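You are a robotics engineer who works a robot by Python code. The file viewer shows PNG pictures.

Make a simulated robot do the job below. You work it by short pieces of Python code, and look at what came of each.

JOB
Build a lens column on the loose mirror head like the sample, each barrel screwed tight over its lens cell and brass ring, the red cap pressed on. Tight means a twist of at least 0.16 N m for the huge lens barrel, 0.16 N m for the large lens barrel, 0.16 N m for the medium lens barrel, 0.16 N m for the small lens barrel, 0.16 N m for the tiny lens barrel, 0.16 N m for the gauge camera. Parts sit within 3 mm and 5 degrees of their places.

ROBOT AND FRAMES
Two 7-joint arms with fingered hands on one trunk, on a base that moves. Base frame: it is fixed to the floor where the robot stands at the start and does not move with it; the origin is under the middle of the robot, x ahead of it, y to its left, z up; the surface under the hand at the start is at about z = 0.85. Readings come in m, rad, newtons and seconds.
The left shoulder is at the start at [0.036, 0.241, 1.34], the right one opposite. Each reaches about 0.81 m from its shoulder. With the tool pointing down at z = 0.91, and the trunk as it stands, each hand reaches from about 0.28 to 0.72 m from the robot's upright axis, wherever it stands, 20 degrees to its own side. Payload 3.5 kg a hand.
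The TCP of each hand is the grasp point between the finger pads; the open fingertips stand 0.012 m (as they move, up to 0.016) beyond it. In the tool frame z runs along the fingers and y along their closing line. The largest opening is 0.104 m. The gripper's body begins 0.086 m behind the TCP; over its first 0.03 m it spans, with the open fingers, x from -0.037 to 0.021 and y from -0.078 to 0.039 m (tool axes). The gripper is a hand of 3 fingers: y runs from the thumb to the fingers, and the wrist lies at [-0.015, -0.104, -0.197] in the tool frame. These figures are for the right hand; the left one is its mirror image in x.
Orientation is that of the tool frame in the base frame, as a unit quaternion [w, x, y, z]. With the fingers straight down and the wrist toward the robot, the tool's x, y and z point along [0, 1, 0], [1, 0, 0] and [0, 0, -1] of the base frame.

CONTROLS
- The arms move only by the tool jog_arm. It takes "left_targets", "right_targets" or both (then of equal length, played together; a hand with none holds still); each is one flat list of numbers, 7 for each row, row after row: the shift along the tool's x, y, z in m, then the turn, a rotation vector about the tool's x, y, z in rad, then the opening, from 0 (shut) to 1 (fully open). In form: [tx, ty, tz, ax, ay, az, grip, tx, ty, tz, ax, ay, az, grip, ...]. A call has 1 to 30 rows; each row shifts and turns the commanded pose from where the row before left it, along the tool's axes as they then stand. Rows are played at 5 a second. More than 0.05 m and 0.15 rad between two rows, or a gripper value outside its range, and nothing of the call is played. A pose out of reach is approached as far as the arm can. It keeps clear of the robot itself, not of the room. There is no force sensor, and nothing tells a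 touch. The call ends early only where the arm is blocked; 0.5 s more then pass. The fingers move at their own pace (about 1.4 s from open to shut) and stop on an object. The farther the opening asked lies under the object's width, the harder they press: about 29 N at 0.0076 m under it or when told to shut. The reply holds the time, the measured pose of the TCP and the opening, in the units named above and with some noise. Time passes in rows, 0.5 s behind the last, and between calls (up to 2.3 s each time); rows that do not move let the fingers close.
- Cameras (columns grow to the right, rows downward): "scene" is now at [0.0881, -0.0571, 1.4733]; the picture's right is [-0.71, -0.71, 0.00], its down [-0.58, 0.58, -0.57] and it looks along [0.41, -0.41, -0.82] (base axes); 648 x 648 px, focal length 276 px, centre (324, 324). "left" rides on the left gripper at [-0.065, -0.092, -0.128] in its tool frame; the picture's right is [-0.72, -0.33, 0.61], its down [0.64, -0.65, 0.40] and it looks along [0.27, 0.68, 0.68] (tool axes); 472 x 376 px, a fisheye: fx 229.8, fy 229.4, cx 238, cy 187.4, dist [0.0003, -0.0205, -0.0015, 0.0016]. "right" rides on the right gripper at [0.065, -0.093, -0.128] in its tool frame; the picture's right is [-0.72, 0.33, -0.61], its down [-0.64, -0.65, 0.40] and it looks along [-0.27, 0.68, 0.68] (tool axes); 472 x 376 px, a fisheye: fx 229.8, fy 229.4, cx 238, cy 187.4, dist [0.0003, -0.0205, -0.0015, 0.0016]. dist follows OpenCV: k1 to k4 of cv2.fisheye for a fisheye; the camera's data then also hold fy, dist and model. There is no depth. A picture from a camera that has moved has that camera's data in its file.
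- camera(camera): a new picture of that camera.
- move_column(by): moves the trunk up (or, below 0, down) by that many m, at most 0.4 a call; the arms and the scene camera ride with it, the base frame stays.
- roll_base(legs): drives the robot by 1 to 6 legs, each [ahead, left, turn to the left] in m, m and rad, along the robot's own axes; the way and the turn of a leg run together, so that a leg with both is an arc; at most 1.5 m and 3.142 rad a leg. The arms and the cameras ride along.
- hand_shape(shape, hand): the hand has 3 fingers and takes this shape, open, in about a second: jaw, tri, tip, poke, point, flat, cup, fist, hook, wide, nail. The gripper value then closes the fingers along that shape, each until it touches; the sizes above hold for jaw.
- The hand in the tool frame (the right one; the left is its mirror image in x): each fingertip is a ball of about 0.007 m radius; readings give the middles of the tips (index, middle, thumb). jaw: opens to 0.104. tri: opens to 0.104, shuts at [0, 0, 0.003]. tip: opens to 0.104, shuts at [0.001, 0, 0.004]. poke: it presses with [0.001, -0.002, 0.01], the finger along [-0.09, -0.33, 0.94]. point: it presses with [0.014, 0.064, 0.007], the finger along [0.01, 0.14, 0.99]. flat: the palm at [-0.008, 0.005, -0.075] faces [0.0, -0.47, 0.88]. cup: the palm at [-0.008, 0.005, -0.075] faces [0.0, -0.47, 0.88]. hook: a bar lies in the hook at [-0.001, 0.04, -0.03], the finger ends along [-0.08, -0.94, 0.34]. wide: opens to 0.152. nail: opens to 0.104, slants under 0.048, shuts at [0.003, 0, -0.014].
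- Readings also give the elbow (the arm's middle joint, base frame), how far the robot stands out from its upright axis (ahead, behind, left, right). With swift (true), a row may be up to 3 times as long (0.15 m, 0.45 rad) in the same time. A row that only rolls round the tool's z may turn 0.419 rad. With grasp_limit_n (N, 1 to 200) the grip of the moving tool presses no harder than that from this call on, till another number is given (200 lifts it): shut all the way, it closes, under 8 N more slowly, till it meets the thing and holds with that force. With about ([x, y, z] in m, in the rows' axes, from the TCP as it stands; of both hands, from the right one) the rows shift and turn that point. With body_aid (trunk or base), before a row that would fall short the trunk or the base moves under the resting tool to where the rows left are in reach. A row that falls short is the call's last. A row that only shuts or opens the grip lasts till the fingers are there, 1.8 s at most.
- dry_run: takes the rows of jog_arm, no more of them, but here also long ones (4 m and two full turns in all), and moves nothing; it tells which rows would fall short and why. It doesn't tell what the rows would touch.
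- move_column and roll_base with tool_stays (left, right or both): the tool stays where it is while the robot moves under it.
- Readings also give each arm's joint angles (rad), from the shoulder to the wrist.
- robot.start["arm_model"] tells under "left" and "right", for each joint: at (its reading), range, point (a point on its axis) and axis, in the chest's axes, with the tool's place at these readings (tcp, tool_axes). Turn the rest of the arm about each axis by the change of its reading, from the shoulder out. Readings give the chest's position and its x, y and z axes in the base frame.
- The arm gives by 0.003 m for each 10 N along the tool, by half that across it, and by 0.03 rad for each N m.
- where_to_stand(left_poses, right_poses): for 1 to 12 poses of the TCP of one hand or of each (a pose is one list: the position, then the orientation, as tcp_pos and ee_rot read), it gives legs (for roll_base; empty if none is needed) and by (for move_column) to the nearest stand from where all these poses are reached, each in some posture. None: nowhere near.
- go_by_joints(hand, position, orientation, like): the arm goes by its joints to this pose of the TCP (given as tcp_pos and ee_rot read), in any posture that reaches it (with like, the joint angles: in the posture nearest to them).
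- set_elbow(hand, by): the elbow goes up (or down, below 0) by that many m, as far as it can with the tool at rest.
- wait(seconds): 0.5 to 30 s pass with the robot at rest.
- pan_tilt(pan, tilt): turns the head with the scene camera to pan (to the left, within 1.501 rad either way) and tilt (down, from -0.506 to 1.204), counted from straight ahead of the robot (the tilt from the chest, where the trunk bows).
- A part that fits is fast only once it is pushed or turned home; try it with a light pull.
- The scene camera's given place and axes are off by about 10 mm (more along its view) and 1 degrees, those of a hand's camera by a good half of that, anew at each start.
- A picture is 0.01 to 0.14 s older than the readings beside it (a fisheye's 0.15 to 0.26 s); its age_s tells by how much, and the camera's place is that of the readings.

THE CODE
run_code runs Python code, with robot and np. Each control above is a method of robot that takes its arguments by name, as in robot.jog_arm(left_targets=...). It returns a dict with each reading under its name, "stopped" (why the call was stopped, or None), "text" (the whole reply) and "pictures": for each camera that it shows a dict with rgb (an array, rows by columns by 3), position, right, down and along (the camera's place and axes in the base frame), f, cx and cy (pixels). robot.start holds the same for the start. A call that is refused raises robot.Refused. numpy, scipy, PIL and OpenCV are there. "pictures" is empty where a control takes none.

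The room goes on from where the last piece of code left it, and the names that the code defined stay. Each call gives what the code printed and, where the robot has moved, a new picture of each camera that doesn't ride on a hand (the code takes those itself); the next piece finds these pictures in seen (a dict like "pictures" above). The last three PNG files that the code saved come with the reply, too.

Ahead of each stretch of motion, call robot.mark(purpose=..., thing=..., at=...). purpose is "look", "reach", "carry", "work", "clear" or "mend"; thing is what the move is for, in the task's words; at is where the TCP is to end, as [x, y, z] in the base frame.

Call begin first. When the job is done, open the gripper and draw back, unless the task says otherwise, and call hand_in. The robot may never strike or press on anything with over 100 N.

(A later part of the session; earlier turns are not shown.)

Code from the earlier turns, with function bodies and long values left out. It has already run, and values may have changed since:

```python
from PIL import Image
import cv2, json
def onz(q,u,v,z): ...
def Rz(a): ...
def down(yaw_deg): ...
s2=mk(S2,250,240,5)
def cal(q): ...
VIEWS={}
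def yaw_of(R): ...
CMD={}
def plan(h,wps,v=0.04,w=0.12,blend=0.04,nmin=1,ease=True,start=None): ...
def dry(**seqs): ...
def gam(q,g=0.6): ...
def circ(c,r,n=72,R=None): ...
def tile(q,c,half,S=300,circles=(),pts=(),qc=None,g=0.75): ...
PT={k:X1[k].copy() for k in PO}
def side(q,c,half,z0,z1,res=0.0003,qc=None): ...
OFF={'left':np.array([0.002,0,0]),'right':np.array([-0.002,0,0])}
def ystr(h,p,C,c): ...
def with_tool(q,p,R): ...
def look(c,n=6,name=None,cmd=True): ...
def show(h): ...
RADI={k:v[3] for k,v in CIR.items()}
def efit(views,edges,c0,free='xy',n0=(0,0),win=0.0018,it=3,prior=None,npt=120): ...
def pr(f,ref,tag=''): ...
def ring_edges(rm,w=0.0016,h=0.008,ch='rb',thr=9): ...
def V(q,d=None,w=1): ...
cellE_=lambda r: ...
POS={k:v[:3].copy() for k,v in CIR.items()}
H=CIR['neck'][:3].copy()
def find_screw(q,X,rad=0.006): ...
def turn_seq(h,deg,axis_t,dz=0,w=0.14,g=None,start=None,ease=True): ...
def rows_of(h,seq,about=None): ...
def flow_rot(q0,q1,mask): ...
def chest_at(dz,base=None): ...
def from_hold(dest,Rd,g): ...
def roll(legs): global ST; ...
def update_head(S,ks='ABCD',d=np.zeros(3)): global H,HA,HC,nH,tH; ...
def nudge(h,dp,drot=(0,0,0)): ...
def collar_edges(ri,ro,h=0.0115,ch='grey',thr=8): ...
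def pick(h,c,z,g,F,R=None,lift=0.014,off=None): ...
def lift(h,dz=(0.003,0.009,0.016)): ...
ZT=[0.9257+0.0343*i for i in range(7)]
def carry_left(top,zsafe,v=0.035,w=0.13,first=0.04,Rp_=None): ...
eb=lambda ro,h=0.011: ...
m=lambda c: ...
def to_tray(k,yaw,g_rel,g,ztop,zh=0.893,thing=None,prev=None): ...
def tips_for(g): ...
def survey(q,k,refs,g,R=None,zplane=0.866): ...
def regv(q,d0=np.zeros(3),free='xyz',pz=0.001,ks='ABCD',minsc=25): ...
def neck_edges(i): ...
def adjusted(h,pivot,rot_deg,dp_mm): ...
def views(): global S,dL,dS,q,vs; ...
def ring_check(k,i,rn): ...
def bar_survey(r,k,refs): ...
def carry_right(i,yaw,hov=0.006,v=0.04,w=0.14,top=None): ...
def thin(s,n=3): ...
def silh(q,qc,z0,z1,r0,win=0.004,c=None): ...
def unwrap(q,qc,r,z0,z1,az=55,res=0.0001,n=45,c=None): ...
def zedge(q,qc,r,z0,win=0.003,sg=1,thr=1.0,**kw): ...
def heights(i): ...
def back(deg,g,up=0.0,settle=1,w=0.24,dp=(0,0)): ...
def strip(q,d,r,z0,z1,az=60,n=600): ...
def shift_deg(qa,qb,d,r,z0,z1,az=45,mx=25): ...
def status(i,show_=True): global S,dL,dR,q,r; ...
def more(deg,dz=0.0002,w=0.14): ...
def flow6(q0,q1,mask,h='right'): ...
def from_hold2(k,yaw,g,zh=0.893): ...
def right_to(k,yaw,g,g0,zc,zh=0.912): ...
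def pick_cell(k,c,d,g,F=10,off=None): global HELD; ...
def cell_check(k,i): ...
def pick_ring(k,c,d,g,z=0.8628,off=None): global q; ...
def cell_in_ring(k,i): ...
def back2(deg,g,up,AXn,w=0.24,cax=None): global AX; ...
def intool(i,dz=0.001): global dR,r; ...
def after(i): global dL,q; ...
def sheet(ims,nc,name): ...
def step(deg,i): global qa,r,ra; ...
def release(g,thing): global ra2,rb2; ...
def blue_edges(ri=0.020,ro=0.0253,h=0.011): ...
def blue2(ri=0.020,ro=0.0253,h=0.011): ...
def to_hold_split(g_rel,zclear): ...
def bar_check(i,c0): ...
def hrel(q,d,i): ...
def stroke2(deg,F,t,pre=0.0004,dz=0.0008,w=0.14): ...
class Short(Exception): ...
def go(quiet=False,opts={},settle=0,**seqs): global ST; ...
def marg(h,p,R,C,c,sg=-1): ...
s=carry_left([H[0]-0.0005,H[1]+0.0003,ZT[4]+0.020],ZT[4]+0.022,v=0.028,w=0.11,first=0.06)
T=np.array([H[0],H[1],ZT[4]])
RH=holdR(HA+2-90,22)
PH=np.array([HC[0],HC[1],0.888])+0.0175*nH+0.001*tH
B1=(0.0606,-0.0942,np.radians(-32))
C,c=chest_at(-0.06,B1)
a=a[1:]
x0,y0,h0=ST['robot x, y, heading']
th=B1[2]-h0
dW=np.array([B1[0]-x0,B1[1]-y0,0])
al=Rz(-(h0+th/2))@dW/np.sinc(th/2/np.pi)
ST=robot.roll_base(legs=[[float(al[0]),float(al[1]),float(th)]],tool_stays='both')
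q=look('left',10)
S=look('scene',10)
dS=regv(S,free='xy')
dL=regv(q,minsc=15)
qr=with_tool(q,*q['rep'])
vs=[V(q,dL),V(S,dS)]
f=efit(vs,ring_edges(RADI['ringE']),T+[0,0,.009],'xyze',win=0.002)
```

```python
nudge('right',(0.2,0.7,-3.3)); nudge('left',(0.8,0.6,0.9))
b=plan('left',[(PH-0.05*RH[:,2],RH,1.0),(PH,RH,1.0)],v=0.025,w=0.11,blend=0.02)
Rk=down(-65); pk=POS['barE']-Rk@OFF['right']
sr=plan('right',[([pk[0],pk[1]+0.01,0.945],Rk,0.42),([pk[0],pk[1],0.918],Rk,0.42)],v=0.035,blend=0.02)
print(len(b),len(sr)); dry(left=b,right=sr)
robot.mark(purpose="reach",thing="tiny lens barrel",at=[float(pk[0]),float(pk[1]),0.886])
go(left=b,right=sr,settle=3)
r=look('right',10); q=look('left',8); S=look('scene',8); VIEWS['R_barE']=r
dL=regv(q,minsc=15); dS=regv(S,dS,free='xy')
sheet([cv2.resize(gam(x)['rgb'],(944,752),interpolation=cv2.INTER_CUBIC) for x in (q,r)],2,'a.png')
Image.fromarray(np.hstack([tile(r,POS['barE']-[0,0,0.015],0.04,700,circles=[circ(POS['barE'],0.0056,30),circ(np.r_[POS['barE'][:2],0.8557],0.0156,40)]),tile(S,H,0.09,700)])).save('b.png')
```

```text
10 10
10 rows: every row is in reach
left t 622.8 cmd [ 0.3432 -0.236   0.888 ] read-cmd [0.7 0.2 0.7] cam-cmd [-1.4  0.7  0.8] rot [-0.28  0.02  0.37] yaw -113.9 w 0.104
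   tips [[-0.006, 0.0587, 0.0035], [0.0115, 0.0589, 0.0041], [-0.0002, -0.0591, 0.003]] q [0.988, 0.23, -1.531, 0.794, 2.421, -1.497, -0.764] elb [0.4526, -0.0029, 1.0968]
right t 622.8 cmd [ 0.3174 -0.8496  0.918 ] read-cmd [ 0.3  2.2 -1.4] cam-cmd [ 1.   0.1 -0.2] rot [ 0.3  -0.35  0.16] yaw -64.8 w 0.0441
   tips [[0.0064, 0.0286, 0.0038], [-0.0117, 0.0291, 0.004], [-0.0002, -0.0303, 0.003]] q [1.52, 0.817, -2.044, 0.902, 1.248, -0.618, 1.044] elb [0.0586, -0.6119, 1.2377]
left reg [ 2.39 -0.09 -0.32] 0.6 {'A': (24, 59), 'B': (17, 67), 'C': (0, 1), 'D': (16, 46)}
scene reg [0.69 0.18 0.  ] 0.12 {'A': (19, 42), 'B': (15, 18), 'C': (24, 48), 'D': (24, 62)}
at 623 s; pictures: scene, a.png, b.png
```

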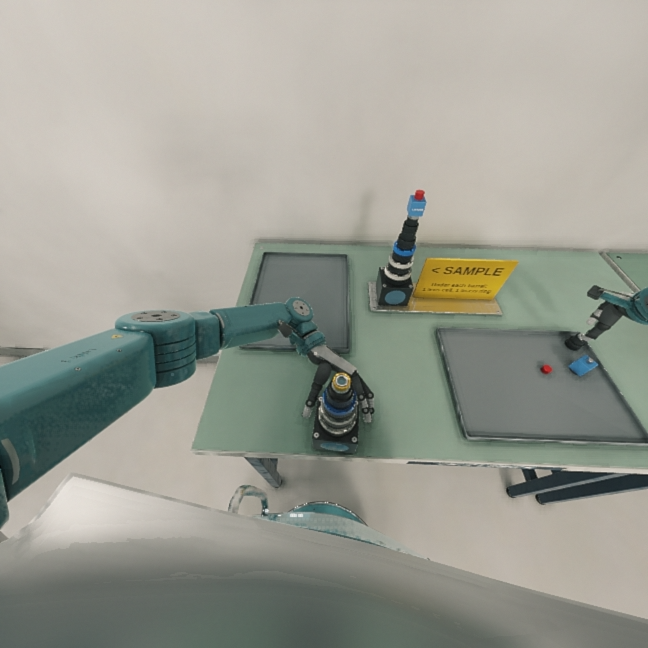

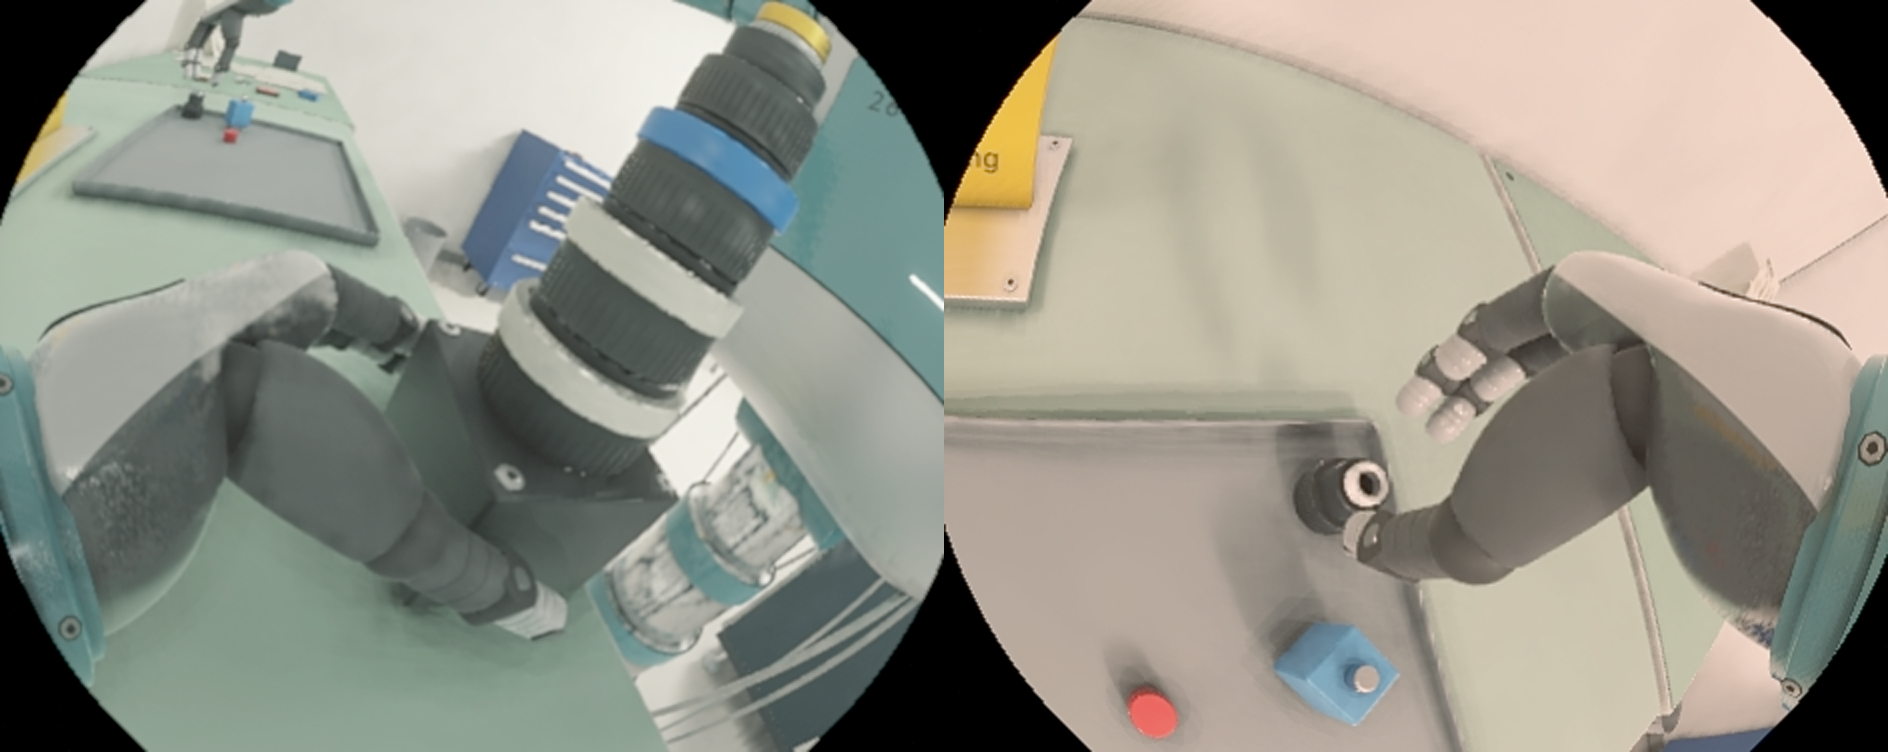

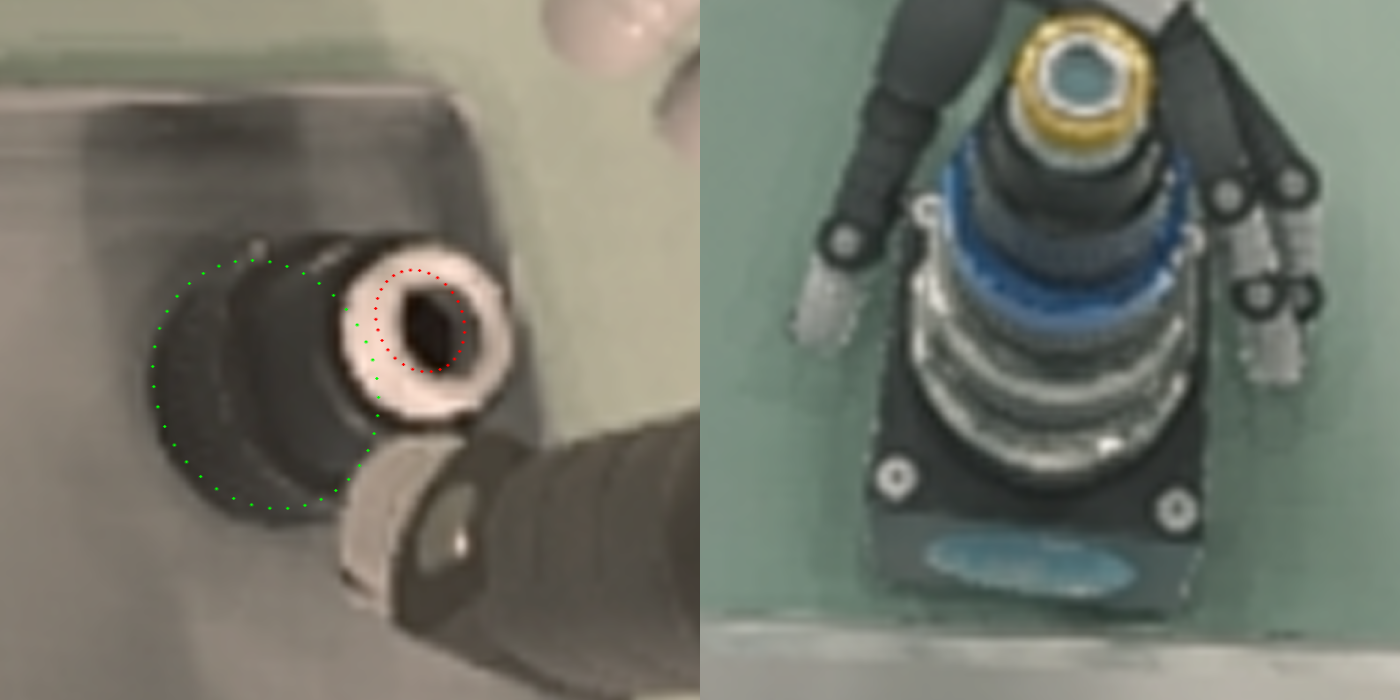

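```python
c0=POS['barE'].copy(); c0[2]=0.8944
fb=efit([V(r)],[(0.0156,-0.0387,-1,95,'up','grey',4)],c0+[-0.001,0,0],'xyr',win=0.003); pr(fb,c0,'foot xyr')
fb1=efit([V(r)],[(0.0156,-0.0387,-1,95,'up','grey',4)],c0+[-0.001,0,0],'xy',win=0.002); pr(fb1,c0,'foot xy')
for z in (0.8924,0.8944):
    cc=np.r_[fb1['c'][:2],z]
    fi=efit([V(r)],[(0.0050,0,-1,181,'up','grey',12)],cc,'xyr',win=0.003); pr(fi,cc,'inner %.4f'%z)
    fo=efit([V(r)],[(0.0089,0,100,181,'down','grey',12),(0.0089,-0.005,-1,80,'down','grey',12)],fi['c'],'xyr',win=0.002); pr(fo,cc,'outer')
Image.fromarray(np.hstack([tile(r,c0-[0,0,0.015],0.03,800,circles=[circ(fi['c'],0.005+fi['dr']*1e-3,30),circ(fi['c'],0.0089+fo['dr']*1e-3,30),circ(fi['c']-[0,0,0.005],0.0089+fo['dr']*1e-3,30),circ(fb1['c']-[0,0,0.0387],0.0156,40),circ(fb1['c']-[0,0,0.022],0.0156,40),circ(fb1['c']-[0,0,0.005],0.0117,40)],g=0.5),tile(r,c0-[0,0,0.015],0.03,800,g=0.5)])).save('a.png')
Image.fromarray(np.hstack([tile(r,POS['cam']-[0,0,0.02],0.04,800,g=0.8),tile(r,POS['cap'],0.025,800)])).save('b.png')
```

```text
foot xyr [-1.56  1.    0.  ] tilt [0. 0.] bias 0.0 dr 0.68 n 58 rms 0.19
foot xy [-1.34  1.82  0.  ] tilt [0. 0.] bias 0.0 dr 0.0 n 58 rms 0.31
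inner 0.8924 [-0.61 -2.13  0.  ] tilt [0. 0.] bias 0.0 dr 0.34 n 120 rms 0.23
outer [-0.27 -2.16  0.  ] tilt [0. 0.] bias 0.0 dr 0.01 n 108 rms 0.21
inner 0.8944 [-0.34 -0.7   0.  ] tilt [0. 0.] bias 0.0 dr 0.27 n 120 rms 0.23
outer [-0.01 -0.76  0.  ] tilt [0. 0.] bias 0.0 dr -0.12 n 108 rms 0.21
at 623 s; pictures: a.png, b.png
```

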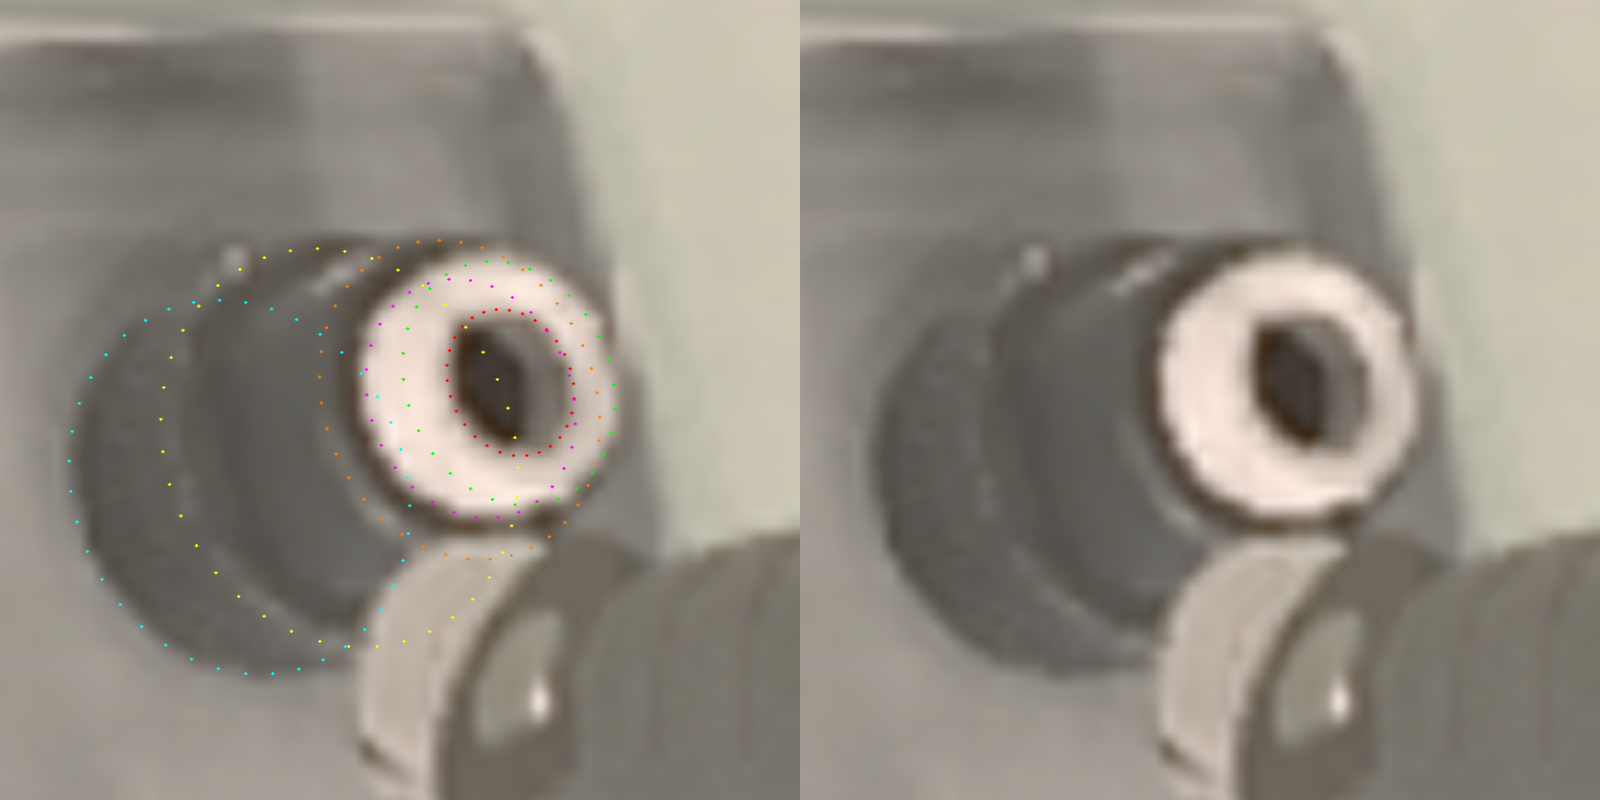

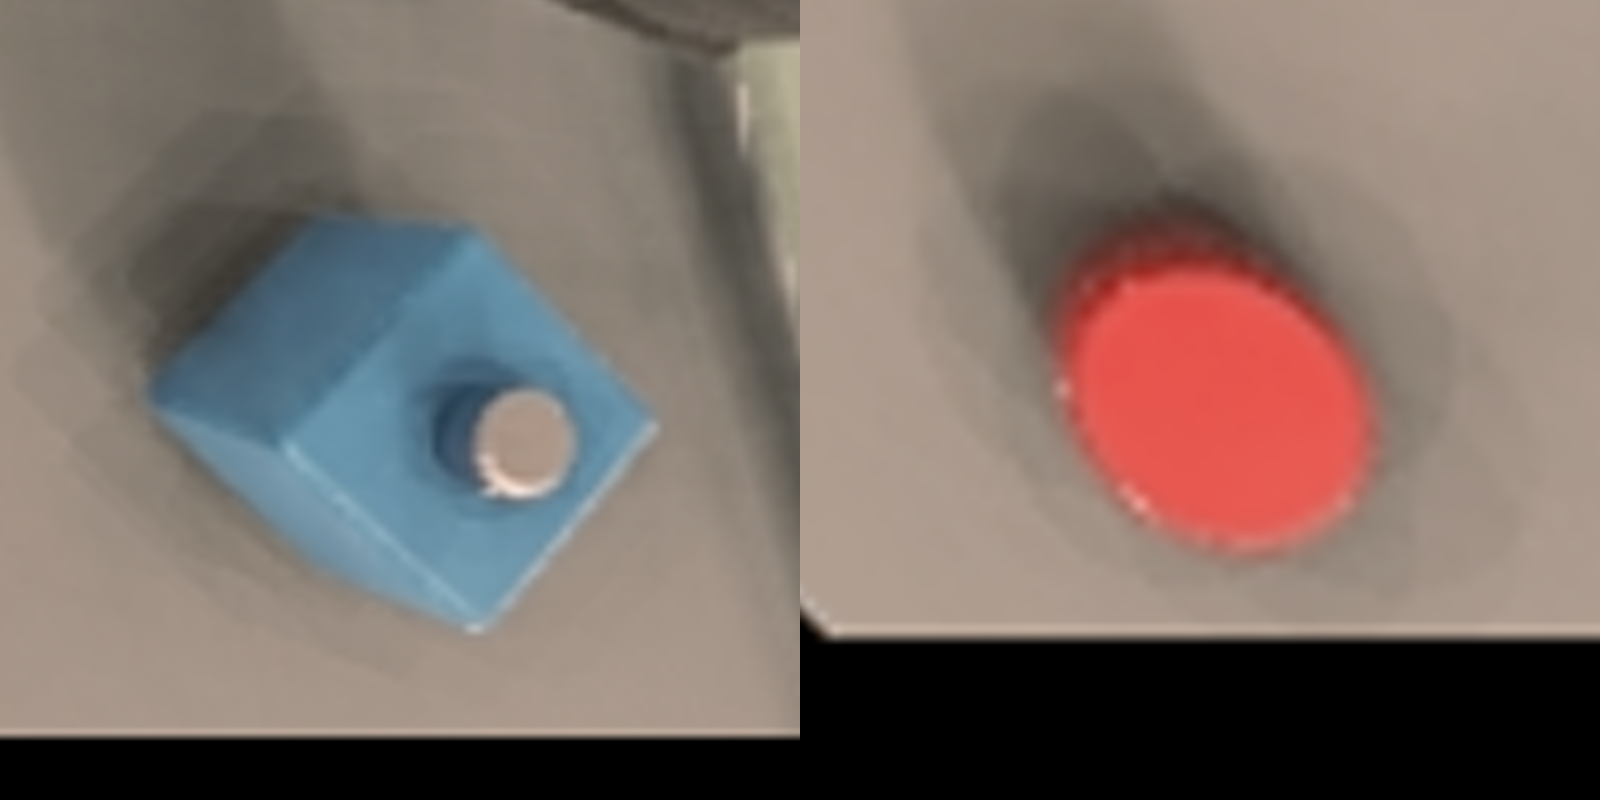

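```python
cE=np.r_[(fi['c'][:2]+fo['c'][:2])/2,0.8944]; print(cE)
p,R,g=CMD['right']; e=cE-R@np.array([-0.0024,-0.0005,0]); e[2]=0.8868
sr=plan('right',[(e+[0,0,0.014],R,g),(e,R,g)],v=0.009,blend=0.005)
pl,Rl,_=CMD['left']; sl=[(pl,Rl,float(x)) for x in np.linspace(0.9,0.0,len(sr))]; print(len(sr))
go(left=sl,right=sr,opts=dict(grasp_limit_n=25),settle=3)
r=look('right',10); S=look('scene',8); q=look('left',8)
fi=efit([V(r)],[(0.0053,0,-1,181,'up','grey',12)],cE,'xy',win=0.0025); pr(fi,cE,'inner'); p,R,g=CMD['right']; print('in tool',R.T@(fi['c']-p)*1e3)
dS1=regv(S,dS,free='xy'); dL=regv(q,minsc=15)
Image.fromarray(np.hstack([tile(r,cE-[0,0,0.01],0.04,700,pts=fi['pts'][0]),tile(S,H,0.09,700)])).save('a.png')
```

```text
[ 0.31411331 -0.84933964  0.8944    ]
5
left t 624.5 cmd [ 0.3432 -0.236   0.888 ] read-cmd [-0.2  0.5  1.1] cam-cmd [0.8 0.3 0. ] rot [-0.12 -0.18  0.48] yaw -113.8 w 0.0894
   tips [[-0.0044, 0.052, 0.0055], [0.0111, 0.0474, 0.0055], [-0.0002, -0.0458, 0.0049]] q [0.988, 0.234, -1.531, 0.798, 2.419, -1.496, -0.761] elb [0.4527, -0.0056, 1.0968]
right t 624.5 cmd [ 0.3165 -0.8488  0.8868] read-cmd [ 0.2  2.2 -1.3] cam-cmd [ 0.2  1.1 -0.8] rot [ 0.22 -0.38  0.1 ] yaw -64.9 w 0.0441
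   tips [[0.0064, 0.0286, 0.0038], [-0.0117, 0.0291, 0.004], [-0.0002, -0.0303, 0.003]] q [1.431, 0.768, -2.023, 0.806, 1.258, -0.557, 1.031] elb [0.066, -0.6051, 1.2167]
inner [ 0.71 -0.18  0.  ] tilt [0. 0.] bias 0.0 dr 0.0 n 120 rms 0.22
in tool [-1.82231571 -0.00961375 -7.6       ]
scene reg [0.81 0.19 0.  ] 0.13 {'A': (18, 39), 'B': (11, 12), 'C': (24, 46), 'D': (24, 58)}
left reg [ 1.59 -0.91 -0.44] 0.51 {'A': (24, 40), 'B': (16, 53), 'C': (0, 1), 'D': (16, 52)}
at 625 s; pictures: scene, a.png
```

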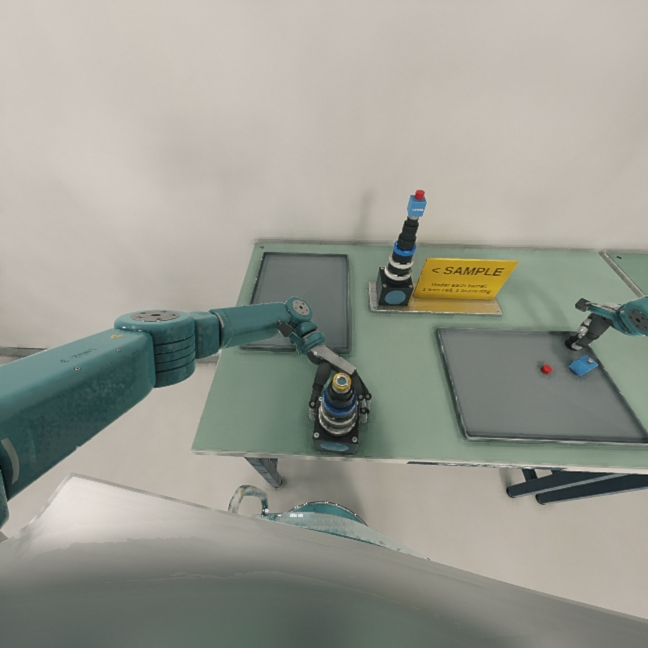

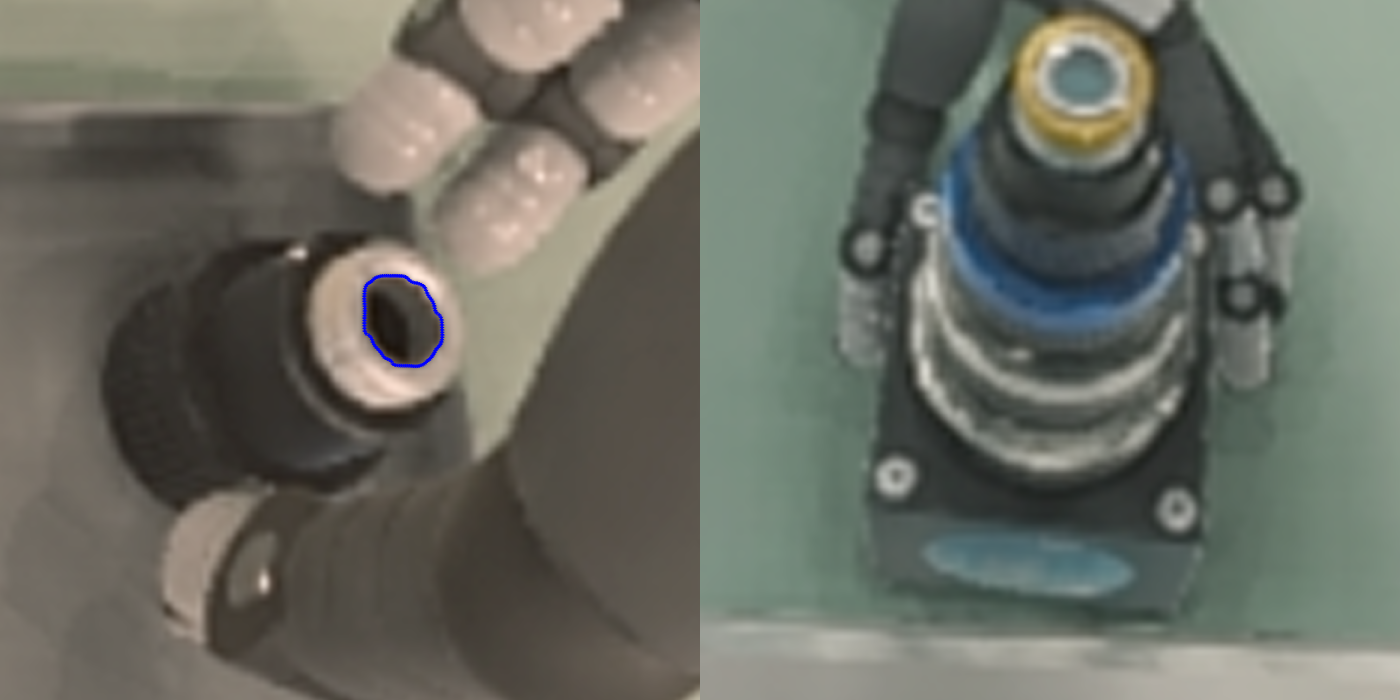

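```python
p,R,g=CMD['right']
go(right=[(p,R,0.0)],opts=dict(grasp_limit_n=14),settle=1)
robot.mark(purpose="carry",thing="tiny lens barrel",at=[float(H[0]),float(H[1]),1.093])
r=lift('right',(0.003,0.010,0.020)); p,R,g=CMD['right']
c0=p+R@np.array([-0.0022,-0.0005,-0.0076])
fi=efit([V(r)],[(0.0053,0,-1,181,'up','grey',12)],c0,'xy',win=0.0025); print('top in tool',R.T@(fi['c']-p)*1e3)
fo=efit([V(r)],[(0.0089,0,100,181,'down','grey',12),(0.0089,-0.005,-1,80,'down','grey',12)],fi['c'],'xy',win=0.002); print('outer in tool',R.T@(fo['c']-p)*1e3)
fb=efit([V(r)],[(0.0156,-0.0387,-1,95,'up','grey',4)],fi['c'],'xy',win=0.003); print('foot in tool',R.T@(fb['c']-p)*1e3,fb['n'],fb['rms'])
Image.fromarray(np.hstack([tile(r,c0-[0,0,0.01],0.04,700,pts=np.r_[fi['pts'][0],fb['pts'][0]]),tile(look('scene'),c0,0.06,700)])).save('a.png')
```

```text
right t 626.2 cmd [ 0.3165 -0.8488  0.8868] read-cmd [ 0.4  2.5 -1.2] cam-cmd [ 0.4  1.2 -0.7] rot [ 0.21 -0.38  0.12] yaw -64.9 w 0.0149
   tips [[0.006, 0.0145, 0.0047], [-0.0111, 0.0125, 0.0039], [0.0008, -0.0179, 0.0031]] q [1.431, 0.768, -2.023, 0.806, 1.258, -0.557, 1.033] elb [0.066, -0.6051, 1.2167]
right t 627.4 cmd [ 0.3165 -0.8488  0.9068] read-cmd [ 2.2  0.6 -1.2] cam-cmd [-0.   0.3 -1.6] rot [ 0.22 -0.33  0.18] yaw -64.8 w 0.0145
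   tips [[0.0062, 0.0129, 0.0038], [-0.0111, 0.0125, 0.0039], [0.0008, -0.0179, 0.0031]] q [1.503, 0.792, -2.079, 0.864, 1.278, -0.579, 1.045] elb [0.0608, -0.6074, 1.235]
top in tool [-3.8282067  -0.74803073 -7.6       ]
outer in tool [-3.74332338 -0.38747442 -7.6       ]
foot in tool [-3.19725319 -1.91347877 -7.6       ] 53 0.27
at 627 s; pictures: scene, a.png
```

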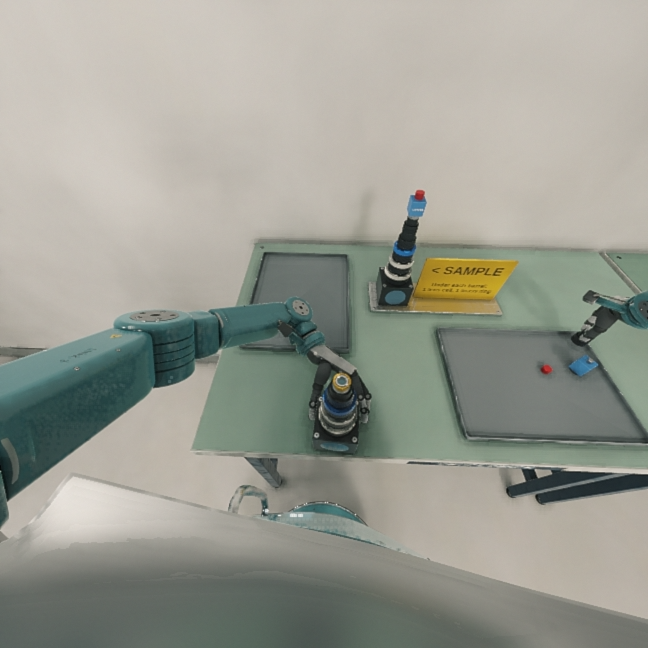

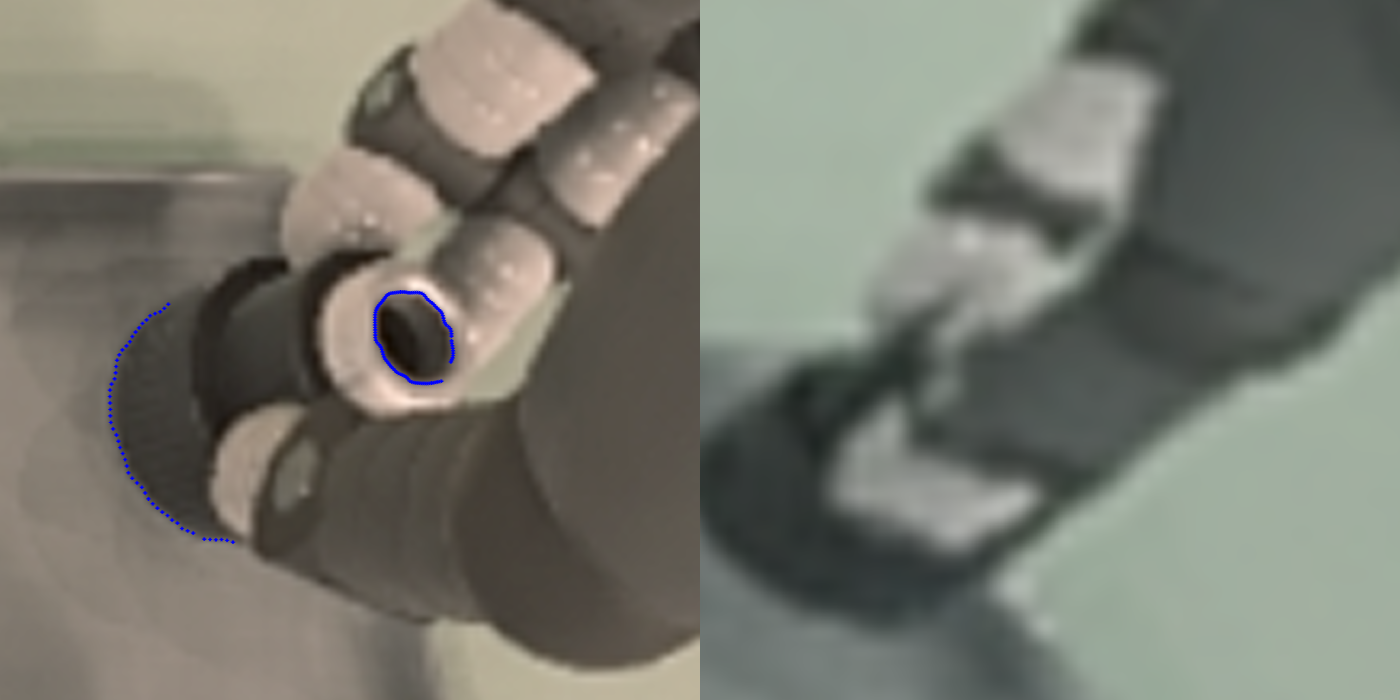

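```python
HB=np.array([-0.0035,-0.001,-0.0076])
s=carry_right(4,200); print(len(s)); dry(right=s)
print(np.round([np.r_[x[0],yaw_of(x[1])] for x in s[::3]],3))
e=s[-1]; s2=[(e[0]-[0,0,0.016],e[1],0.0)]; s2+=turn_seq('right',-165,HB,0,start=list(s2[-1]))
print(len(rows_of('right',s))//7)
import numpy as np
def dry_long(h,seq):
    idx=np.unique(np.r_[np.linspace(0,len(seq)-1,28).round().astype(int)]); print(robot.dry_run(**{h+'_targets':rows_of(h,[seq[i] for i in idx])})['text'][:700])
dry_long('right',s+s2)
```

```text
37
Traceback (most recent call last):
  File "code220", line 2, in <module>
    s=carry_right(4,200); print(len(s)); dry(right=s)
                                         ~~~^^^^^^^^^
  File "code13", line 56, in dry
    print(n,'rows:',robot.dry_run(**{h+'_targets':rows_of(h,pad(s,n)) for h,s in seqs.items()})['text'].split('\n')[0][:600])
                    ~~~~~~~~~~~~~^^^^^^^^^^^^^^^^^^^^^^^^^^^^^^^^^^^^^^^^^^^^^^^^^^^^^^^^^^^^^^
Refused: targets must be a list of 7 to 210 entries
at 627 s; pictures: none, as the robot has not moved
```

```python
def dry_long(h,seq):
    idx=np.unique(np.r_[np.linspace(0,len(seq)-1,29).round().astype(int)]); print(idx,robot.dry_run(**{h+'_targets':rows_of(h,[seq[i] for i in idx])})['text'].split('\nt:')[0][:900])
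print(np.round([np.r_[x[0],yaw_of(x[1])] for x in s[::3]],3))
dry_long('right',s)
e=s[-1]; s2=[(e[0]-[0,0,0.016],e[1],0.0)]; s2+=turn_seq('right',-165,HB,0,start=list(s2[-1]))
dry_long('right',s+s2)
```

```text
[[   0.316   -0.849    0.911  -64.998]
 [   0.317   -0.821    0.976  -55.   ]
 [   0.318   -0.755    1.01   -31.205]
 [   0.319   -0.689    1.044   -7.41 ]
 [   0.32    -0.624    1.078   16.384]
 [   0.322   -0.558    1.112   40.179]
 [   0.323   -0.495    1.12    63.974]
 [   0.324   -0.435    1.12    87.768]
 [   0.325   -0.374    1.12   111.563]
 [   0.326   -0.313    1.12   135.358]
 [   0.327   -0.268    1.12   159.152]
 [   0.327   -0.24     1.12  -177.053]
 [   0.327   -0.233    1.108 -160.   ]]
[ 0  1  3  4  5  6  8  9 10 12 13 14 15 17 18 19 21 22 23 24 26 27 28 30
 31 32 33 35 36] every row is in reach
right fingertips at the last pose, as now bent (base frame): [[0.316, -0.243, 1.106], [0.311, -0.227, 1.106], [0.344, -0.227, 1.107]]
[ 0  2  4  6  8 11 13 15 17 19 21 23 25 27 30 32 34 36 38 40 42 44 46 48
 51 53 55 57 59] every row is in reach
right fingertips at the last pose, as now bent (base frame): [[0.333, -0.213, 1.09], [0.342, -0.227, 1.09], [0.311, -0.236, 1.091]]
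at 627 s; pictures: scene
```

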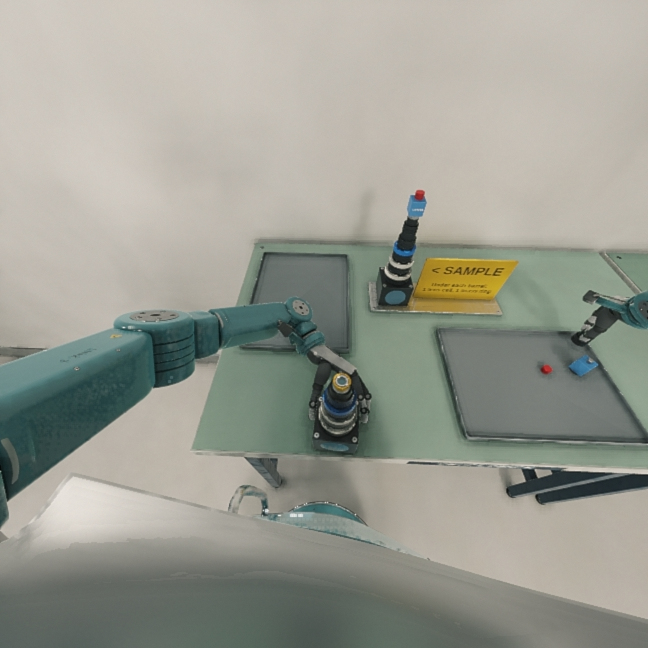

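```python
go(right=s,settle=3)
r=look('right',10); S=look('scene',10); q=look('left',8)
dS=regv(S,dS,free='xy'); dR=regv(r,minsc=25); dL=regv(q,dL,minsc=15)
p,R,g=CMD['right']; c0=p+R@HB-dR
sheet([tile(v[0],c0-[0,0,.03],0.05,700,circles=[circ(c0-[0,0,.039],0.0156,40),circ(c0,0.0056,40),circ(T+[0,0,.001],0.0124,40)],qc=v[1]) for v in (V(r,dR),V(S,dS))],2,'a.png')
sheet([cv2.resize(gam(x)['rgb'],(944,752),interpolation=cv2.INTER_CUBIC) for x in (q,r)],2,'b.png')
```

```text
right t 636.0 cmd [ 0.3274 -0.2328  1.1085] read-cmd [-2.3  1.1  2.8] cam-cmd [-2.3  0.   3. ] rot [ 0.26 -0.22  0.  ] yaw -160.0 w 0.0141
   tips [[0.0062, 0.0129, 0.0038], [-0.011, 0.013, 0.0027], [0.0008, -0.0179, 0.0031]] q [1.768, -0.148, -1.606, 1.489, 2.15, -1.995, -2.325] elb [0.263, -0.4139, 1.3156]
scene reg [0.62 0.06 0.  ] 0.09 {'A': (21, 28), 'B': (7, 8), 'C': (24, 46), 'D': (24, 53)}
right reg [ 3.21  0.52 -0.15] 0.2 {'A': (24, 79), 'B': (24, 56), 'C': (3, 7), 'D': (24, 65)}
left reg [ 1.65 -0.32 -0.46] 0.73 {'A': (24, 66), 'B': (19, 50), 'C': (0, 1), 'D': (17, 45)}
at 636 s; pictures: scene, a.png, b.png
```

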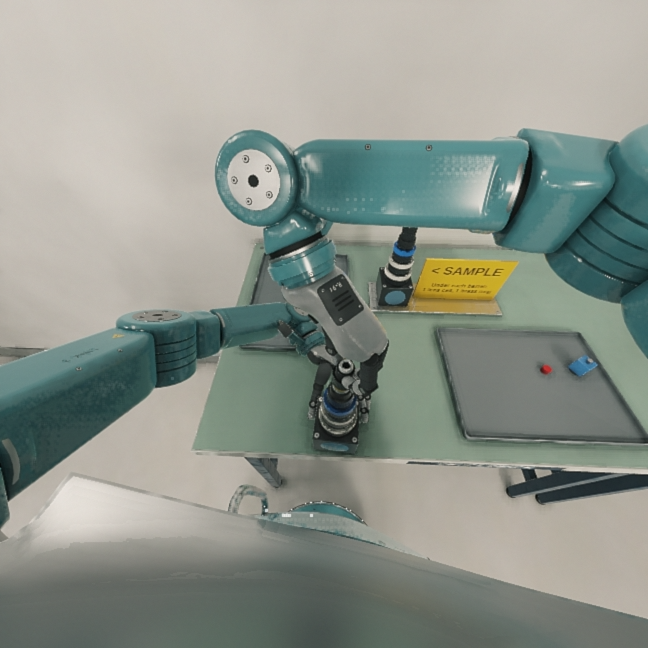

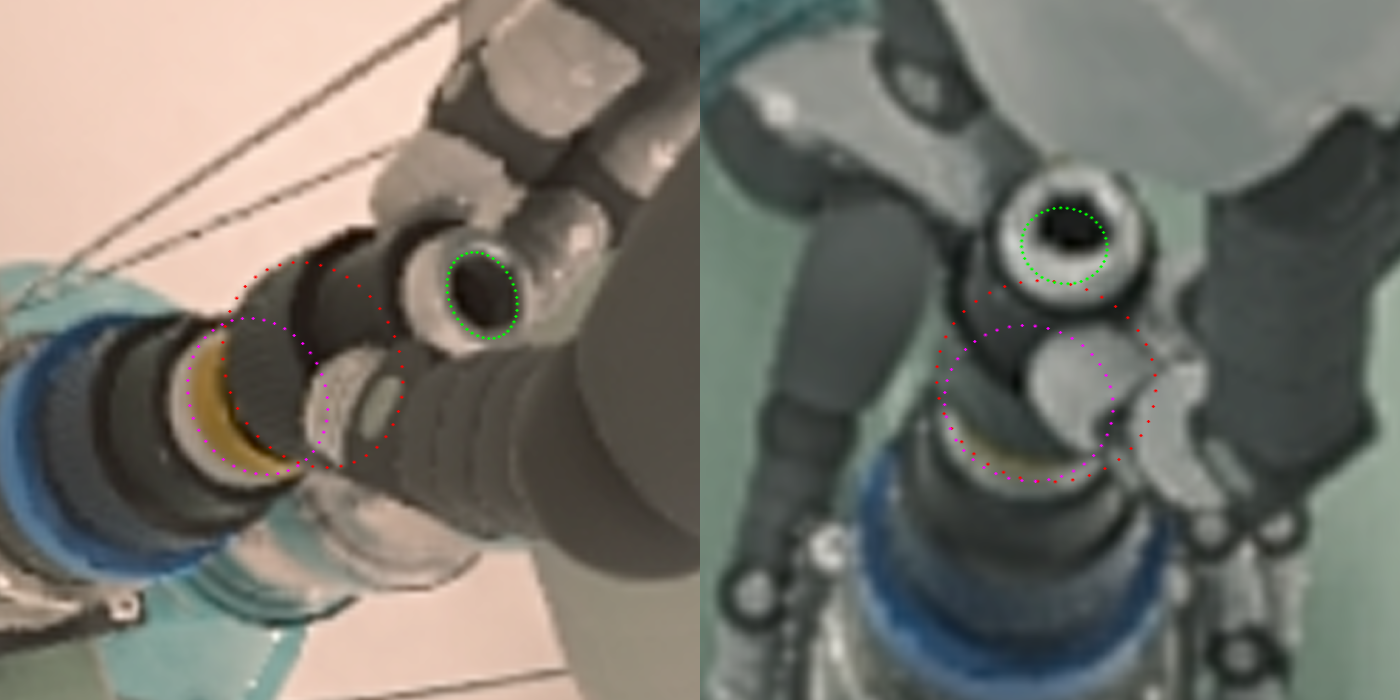

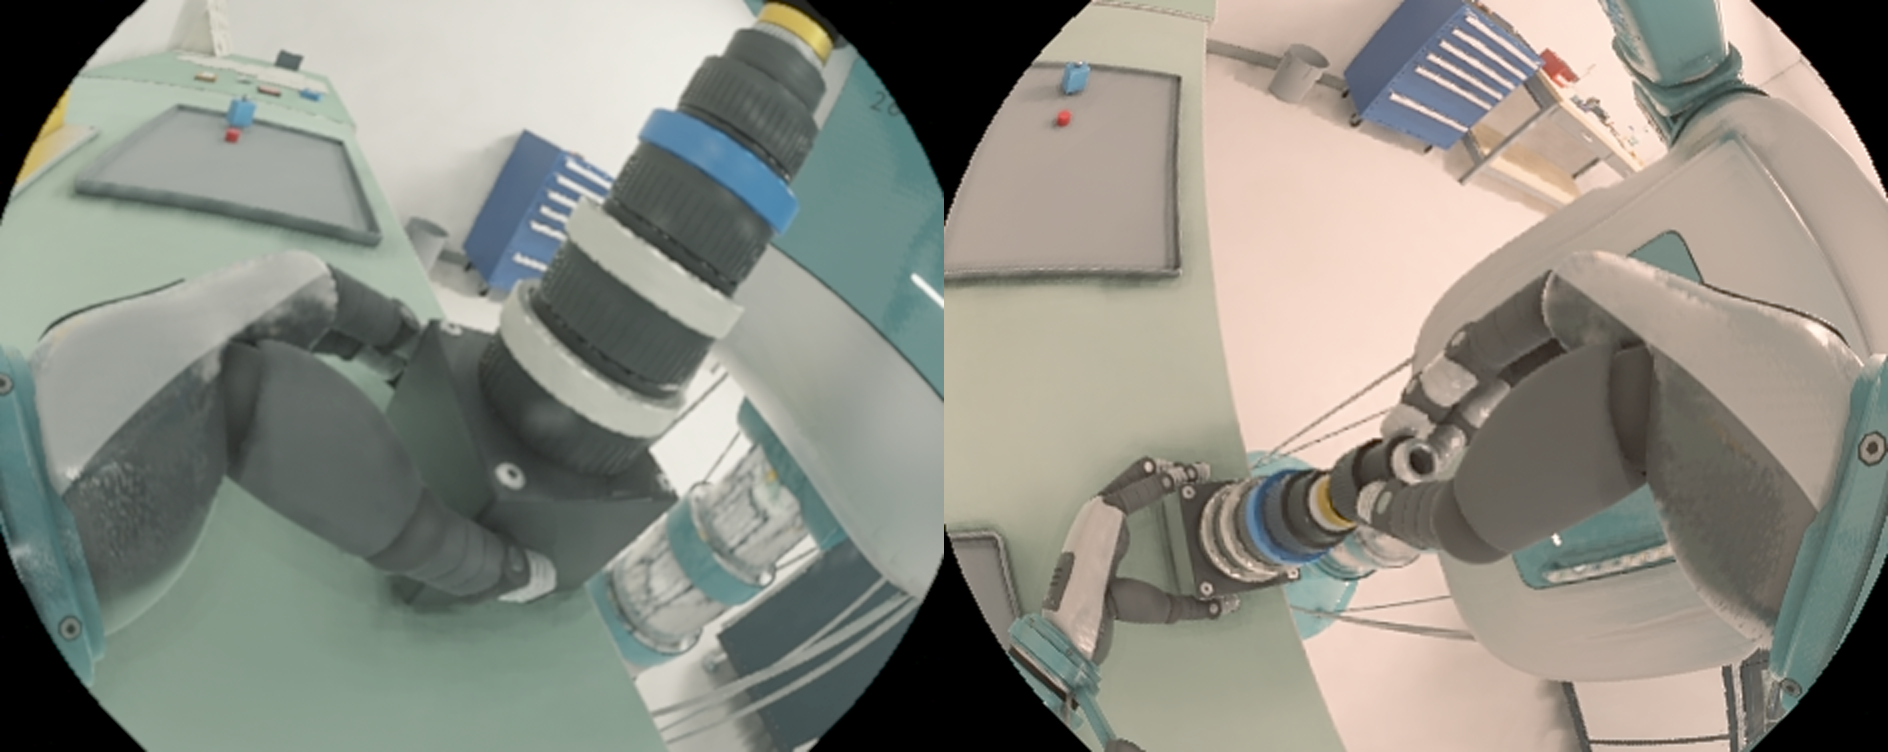

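```python
nudge('right',(0,0,2.9)); r=with_tool(r,CMD['right'][0],CMD['right'][1]); dR=regv(r,minsc=25); print(regv(r,minsc=25,pz=0.01))
p,R,g=CMD['right']; c0=p+R@HB-dR; print((c0-T)*1e3)
VR,VS,VL=V(r,dR),V(S,dS),V(q,dL)
def tf(vv,ed,c,fr,tag,ref=None,win=0.002):
    try: f=efit(vv,ed,c,fr,win=win); pr(f,T if ref is None else ref,tag); return f
    except Exception as ex: print(tag,'failed',ex)
neckb=[(0.01265,-0.005,-1,70,'down','grey',10)]
for v,nm in ((VR,'R'),(VS,'S')):
    tf([v],neckb,T+[0,0,.0005],'xy','neck foot '+nm)
    tf([v],[(0.0253,-0.011,-1,70,'down','blue',6)],np.r_[H[:2],ZT[3]-0.0087],'xy','blue '+nm)
    tf([v],[(0.0053,0,-1,181,'up','grey',12)],c0,'xy','top '+nm)
    tf([v],[(0.0089,0,100,181,'down','grey',12),(0.0089,-0.005,-1,80,'down','grey',12)],c0,'xy','top outer '+nm)
    tf([v],[(0.0156,-0.039,-1,60,'up','grey',6)],c0,'xy','rim '+nm,win=0.003)
ft=tf([VR,VS],[(0.0053,0,-1,181,'up','grey',12),(0.0089,0,100,181,'down','grey',12),(0.0089,-0.005,-1,80,'down','grey',12)],c0,'xyz','top RS')
fr_=tf([VR,VS],[(0.0156,-0.039,-1,60,'up','grey',6)],c0,'xyz','rim RS',win=0.003)
c1=ft['c']
sheet([tile(v[0],c1-[0,0,.03],0.04,700,circles=[circ(c1-[0,0,.039],0.0156,40),circ(c1,0.0056,40),circ(T-[0,0,.0045],0.01265,40)],qc=v[1],pts=pt) for v,pt in zip((VR,VS),fr_['pts'])]+[side(q,H,0.04,1.02,1.10,0.08/700,qc=VL[1])[:700,:700]],3,'a.png')
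```

```text
right reg [2.75 0.7  1.05] 0.24 {'A': (24, 81), 'B': (24, 57), 'C': (2, 7), 'D': (24, 64)}
right reg [3.15 0.55 2.51] 0.2 {'A': (24, 81), 'B': (24, 57), 'C': (2, 7), 'D': (24, 64)}
[0.00314758 0.00054977 0.00251418]
[-2.73032168 -0.71825993 55.04837993]
neck foot R [0.35 0.72 0.5 ] tilt [0. 0.] bias 0.0 dr 0.0 n 46 rms 0.12
blue R [ 4.0e-02  6.0e-01 -4.3e+01] tilt [0. 0.] bias 0.0 dr 0.0 n 41 rms 0.22
top R [-3.28 -0.8  55.05] tilt [0. 0.] bias 0.0 dr 0.0 n 79 rms 0.3
top outer R [-3.28 -0.74 55.05] tilt [0. 0.] bias 0.0 dr 0.0 n 50 rms 0.22
rim R [-0.85 -0.39 55.05] tilt [0. 0.] bias 0.0 dr 0.0 n 24 rms 0.34
neck foot S [-0.13 -0.12  0.5 ] tilt [0. 0.] bias 0.0 dr 0.0 n 46 rms 0.11
blue S [-7.3e-01 -3.0e-02 -4.3e+01] tilt [0. 0.] bias 0.0 dr 0.0 n 47 rms 0.27
top S [-1.7  -2.33 55.05] tilt [0. 0.] bias 0.0 dr 0.0 n 120 rms 0.3
top outer S [-1.78 -2.29 55.05] tilt [0. 0.] bias 0.0 dr 0.0 n 98 rms 0.21
rim S [-1.97 -1.03 55.05] tilt [0. 0.] bias 0.0 dr 0.0 n 35 rms 0.2
top RS [-2.25 -1.4  56.43] tilt [0. 0.] bias 0.0 dr 0.0 n 340 rms 0.38
rim RS [-1.47 -0.92 54.12] tilt [0. 0.] bias 0.0 dr 0.0 n 58 rms 0.27
at 636 s; pictures: none, as the robot has not moved
```

```python
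rim=T+np.array([-0.00155,-0.001,0.0165])+dR
p,R=adjusted('right',rim,[-0.6,0.7],[1.55,1.0,-4.0])
go(right=[(p,R,0.0)],settle=3)
topE=[(0.0053,0,-1,181,'up','grey',12),(0.0089,0,100,181,'down','grey',12),(0.0089,-0.005,-1,80,'down','grey',12)]
def barE_check():
    global r,S,q,dS,dR,dL,VR,VS,VL
    r=look('right',10); S=look('scene',10); q=look('left',8)
    dS=regv(S,dS,free='xy'); dR=regv(r,dR,minsc=25,pz=0.003); p,R,g=CMD['right']; c0=p+R@HB-dR
    VR,VS,VL=V(r,dR),V(S,dS),V(q,dL)
    for v,nm in ((VR,'R'),(VS,'S')):
        tf([v],neckb,T+[0,0,.0005],'xy','neck foot '+nm)
    ft=tf([VR,VS],topE,c0,'xyz','top RS'); c1=ft['c']
    for v,nm in ((VR,'R'),(VS,'S')): tf([v],[(0.0162,-0.039,-1,60,'up','grey',6)],c1,'xy','rim '+nm,win=0.003)
    fr_=tf([VR,VS],[(0.0162,-0.039,-1,60,'up','grey',6)],c1,'xyz','rim RS',win=0.003)
    print('in tool',np.round(R.T@(c1+dR-p)*1e3,1))
    Image.fromarray(np.hstack([tile(v[0],c1-[0,0,.03],0.04,640,circles=[circ(c1-[0,0,.039],0.0162,40),circ(c1,0.0056,40),circ(T-[0,0,.0045],0.01265,40)],qc=v[1]) for v in (VR,VS)]+[cv2.resize(side(q,H,0.04,1.02,1.10,0.08/640,qc=VL[1]),(640,640))])).save('a.png')
    return ft,fr_
ft,fr_=barE_check()
```

```text
right t 636.8 cmd [ 0.3293 -0.2314  1.1074] read-cmd [-1.4  0.3 -1.4] cam-cmd [-2.  -0.2 -1.2] rot [ 0.54 -0.26  0.06] yaw -159.9 w 0.0141
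   tips [[0.0062, 0.0129, 0.0038], [-0.011, 0.013, 0.0027], [0.0008, -0.0179, 0.0031]] q [1.758, -0.164, -1.616, 1.459, 2.143, -2.004, -2.337] elb [0.2606, -0.4104, 1.3148]
scene reg [ 0.61 -0.    0.  ] 0.1 {'A': (18, 29), 'B': (7, 8), 'C': (24, 46), 'D': (24, 54)}
right reg [ 2.41 -0.32  2.79] 0.21 {'A': (24, 103), 'B': (24, 57), 'C': (1, 4), 'D': (24, 70)}
neck foot R [0.79 1.34 0.5 ] tilt [0. 0.] bias 0.0 dr 0.0 n 47 rms 0.15
neck foot S [-0.04  0.02  0.5 ] tilt [0. 0.] bias 0.0 dr 0.0 n 43 rms 0.09
top RS [ 0.33  1.34 50.72] tilt [0. 0.] bias 0.0 dr 0.0 n 173 rms 0.37
rim R [-0.31  1.96 50.72] tilt [0. 0.] bias 0.0 dr 0.0 n 30 rms 0.27
rim S [ 0.78 -0.61 50.72] tilt [0. 0.] bias 0.0 dr 0.0 n 30 rms 0.24
rim RS [ 0.71  1.52 52.59] tilt [0. 0.] bias 0.0 dr 0.0 n 58 rms 0.36
in tool [-2.9 -1.5 -9. ]
at 637 s; pictures: scene, a.png
```

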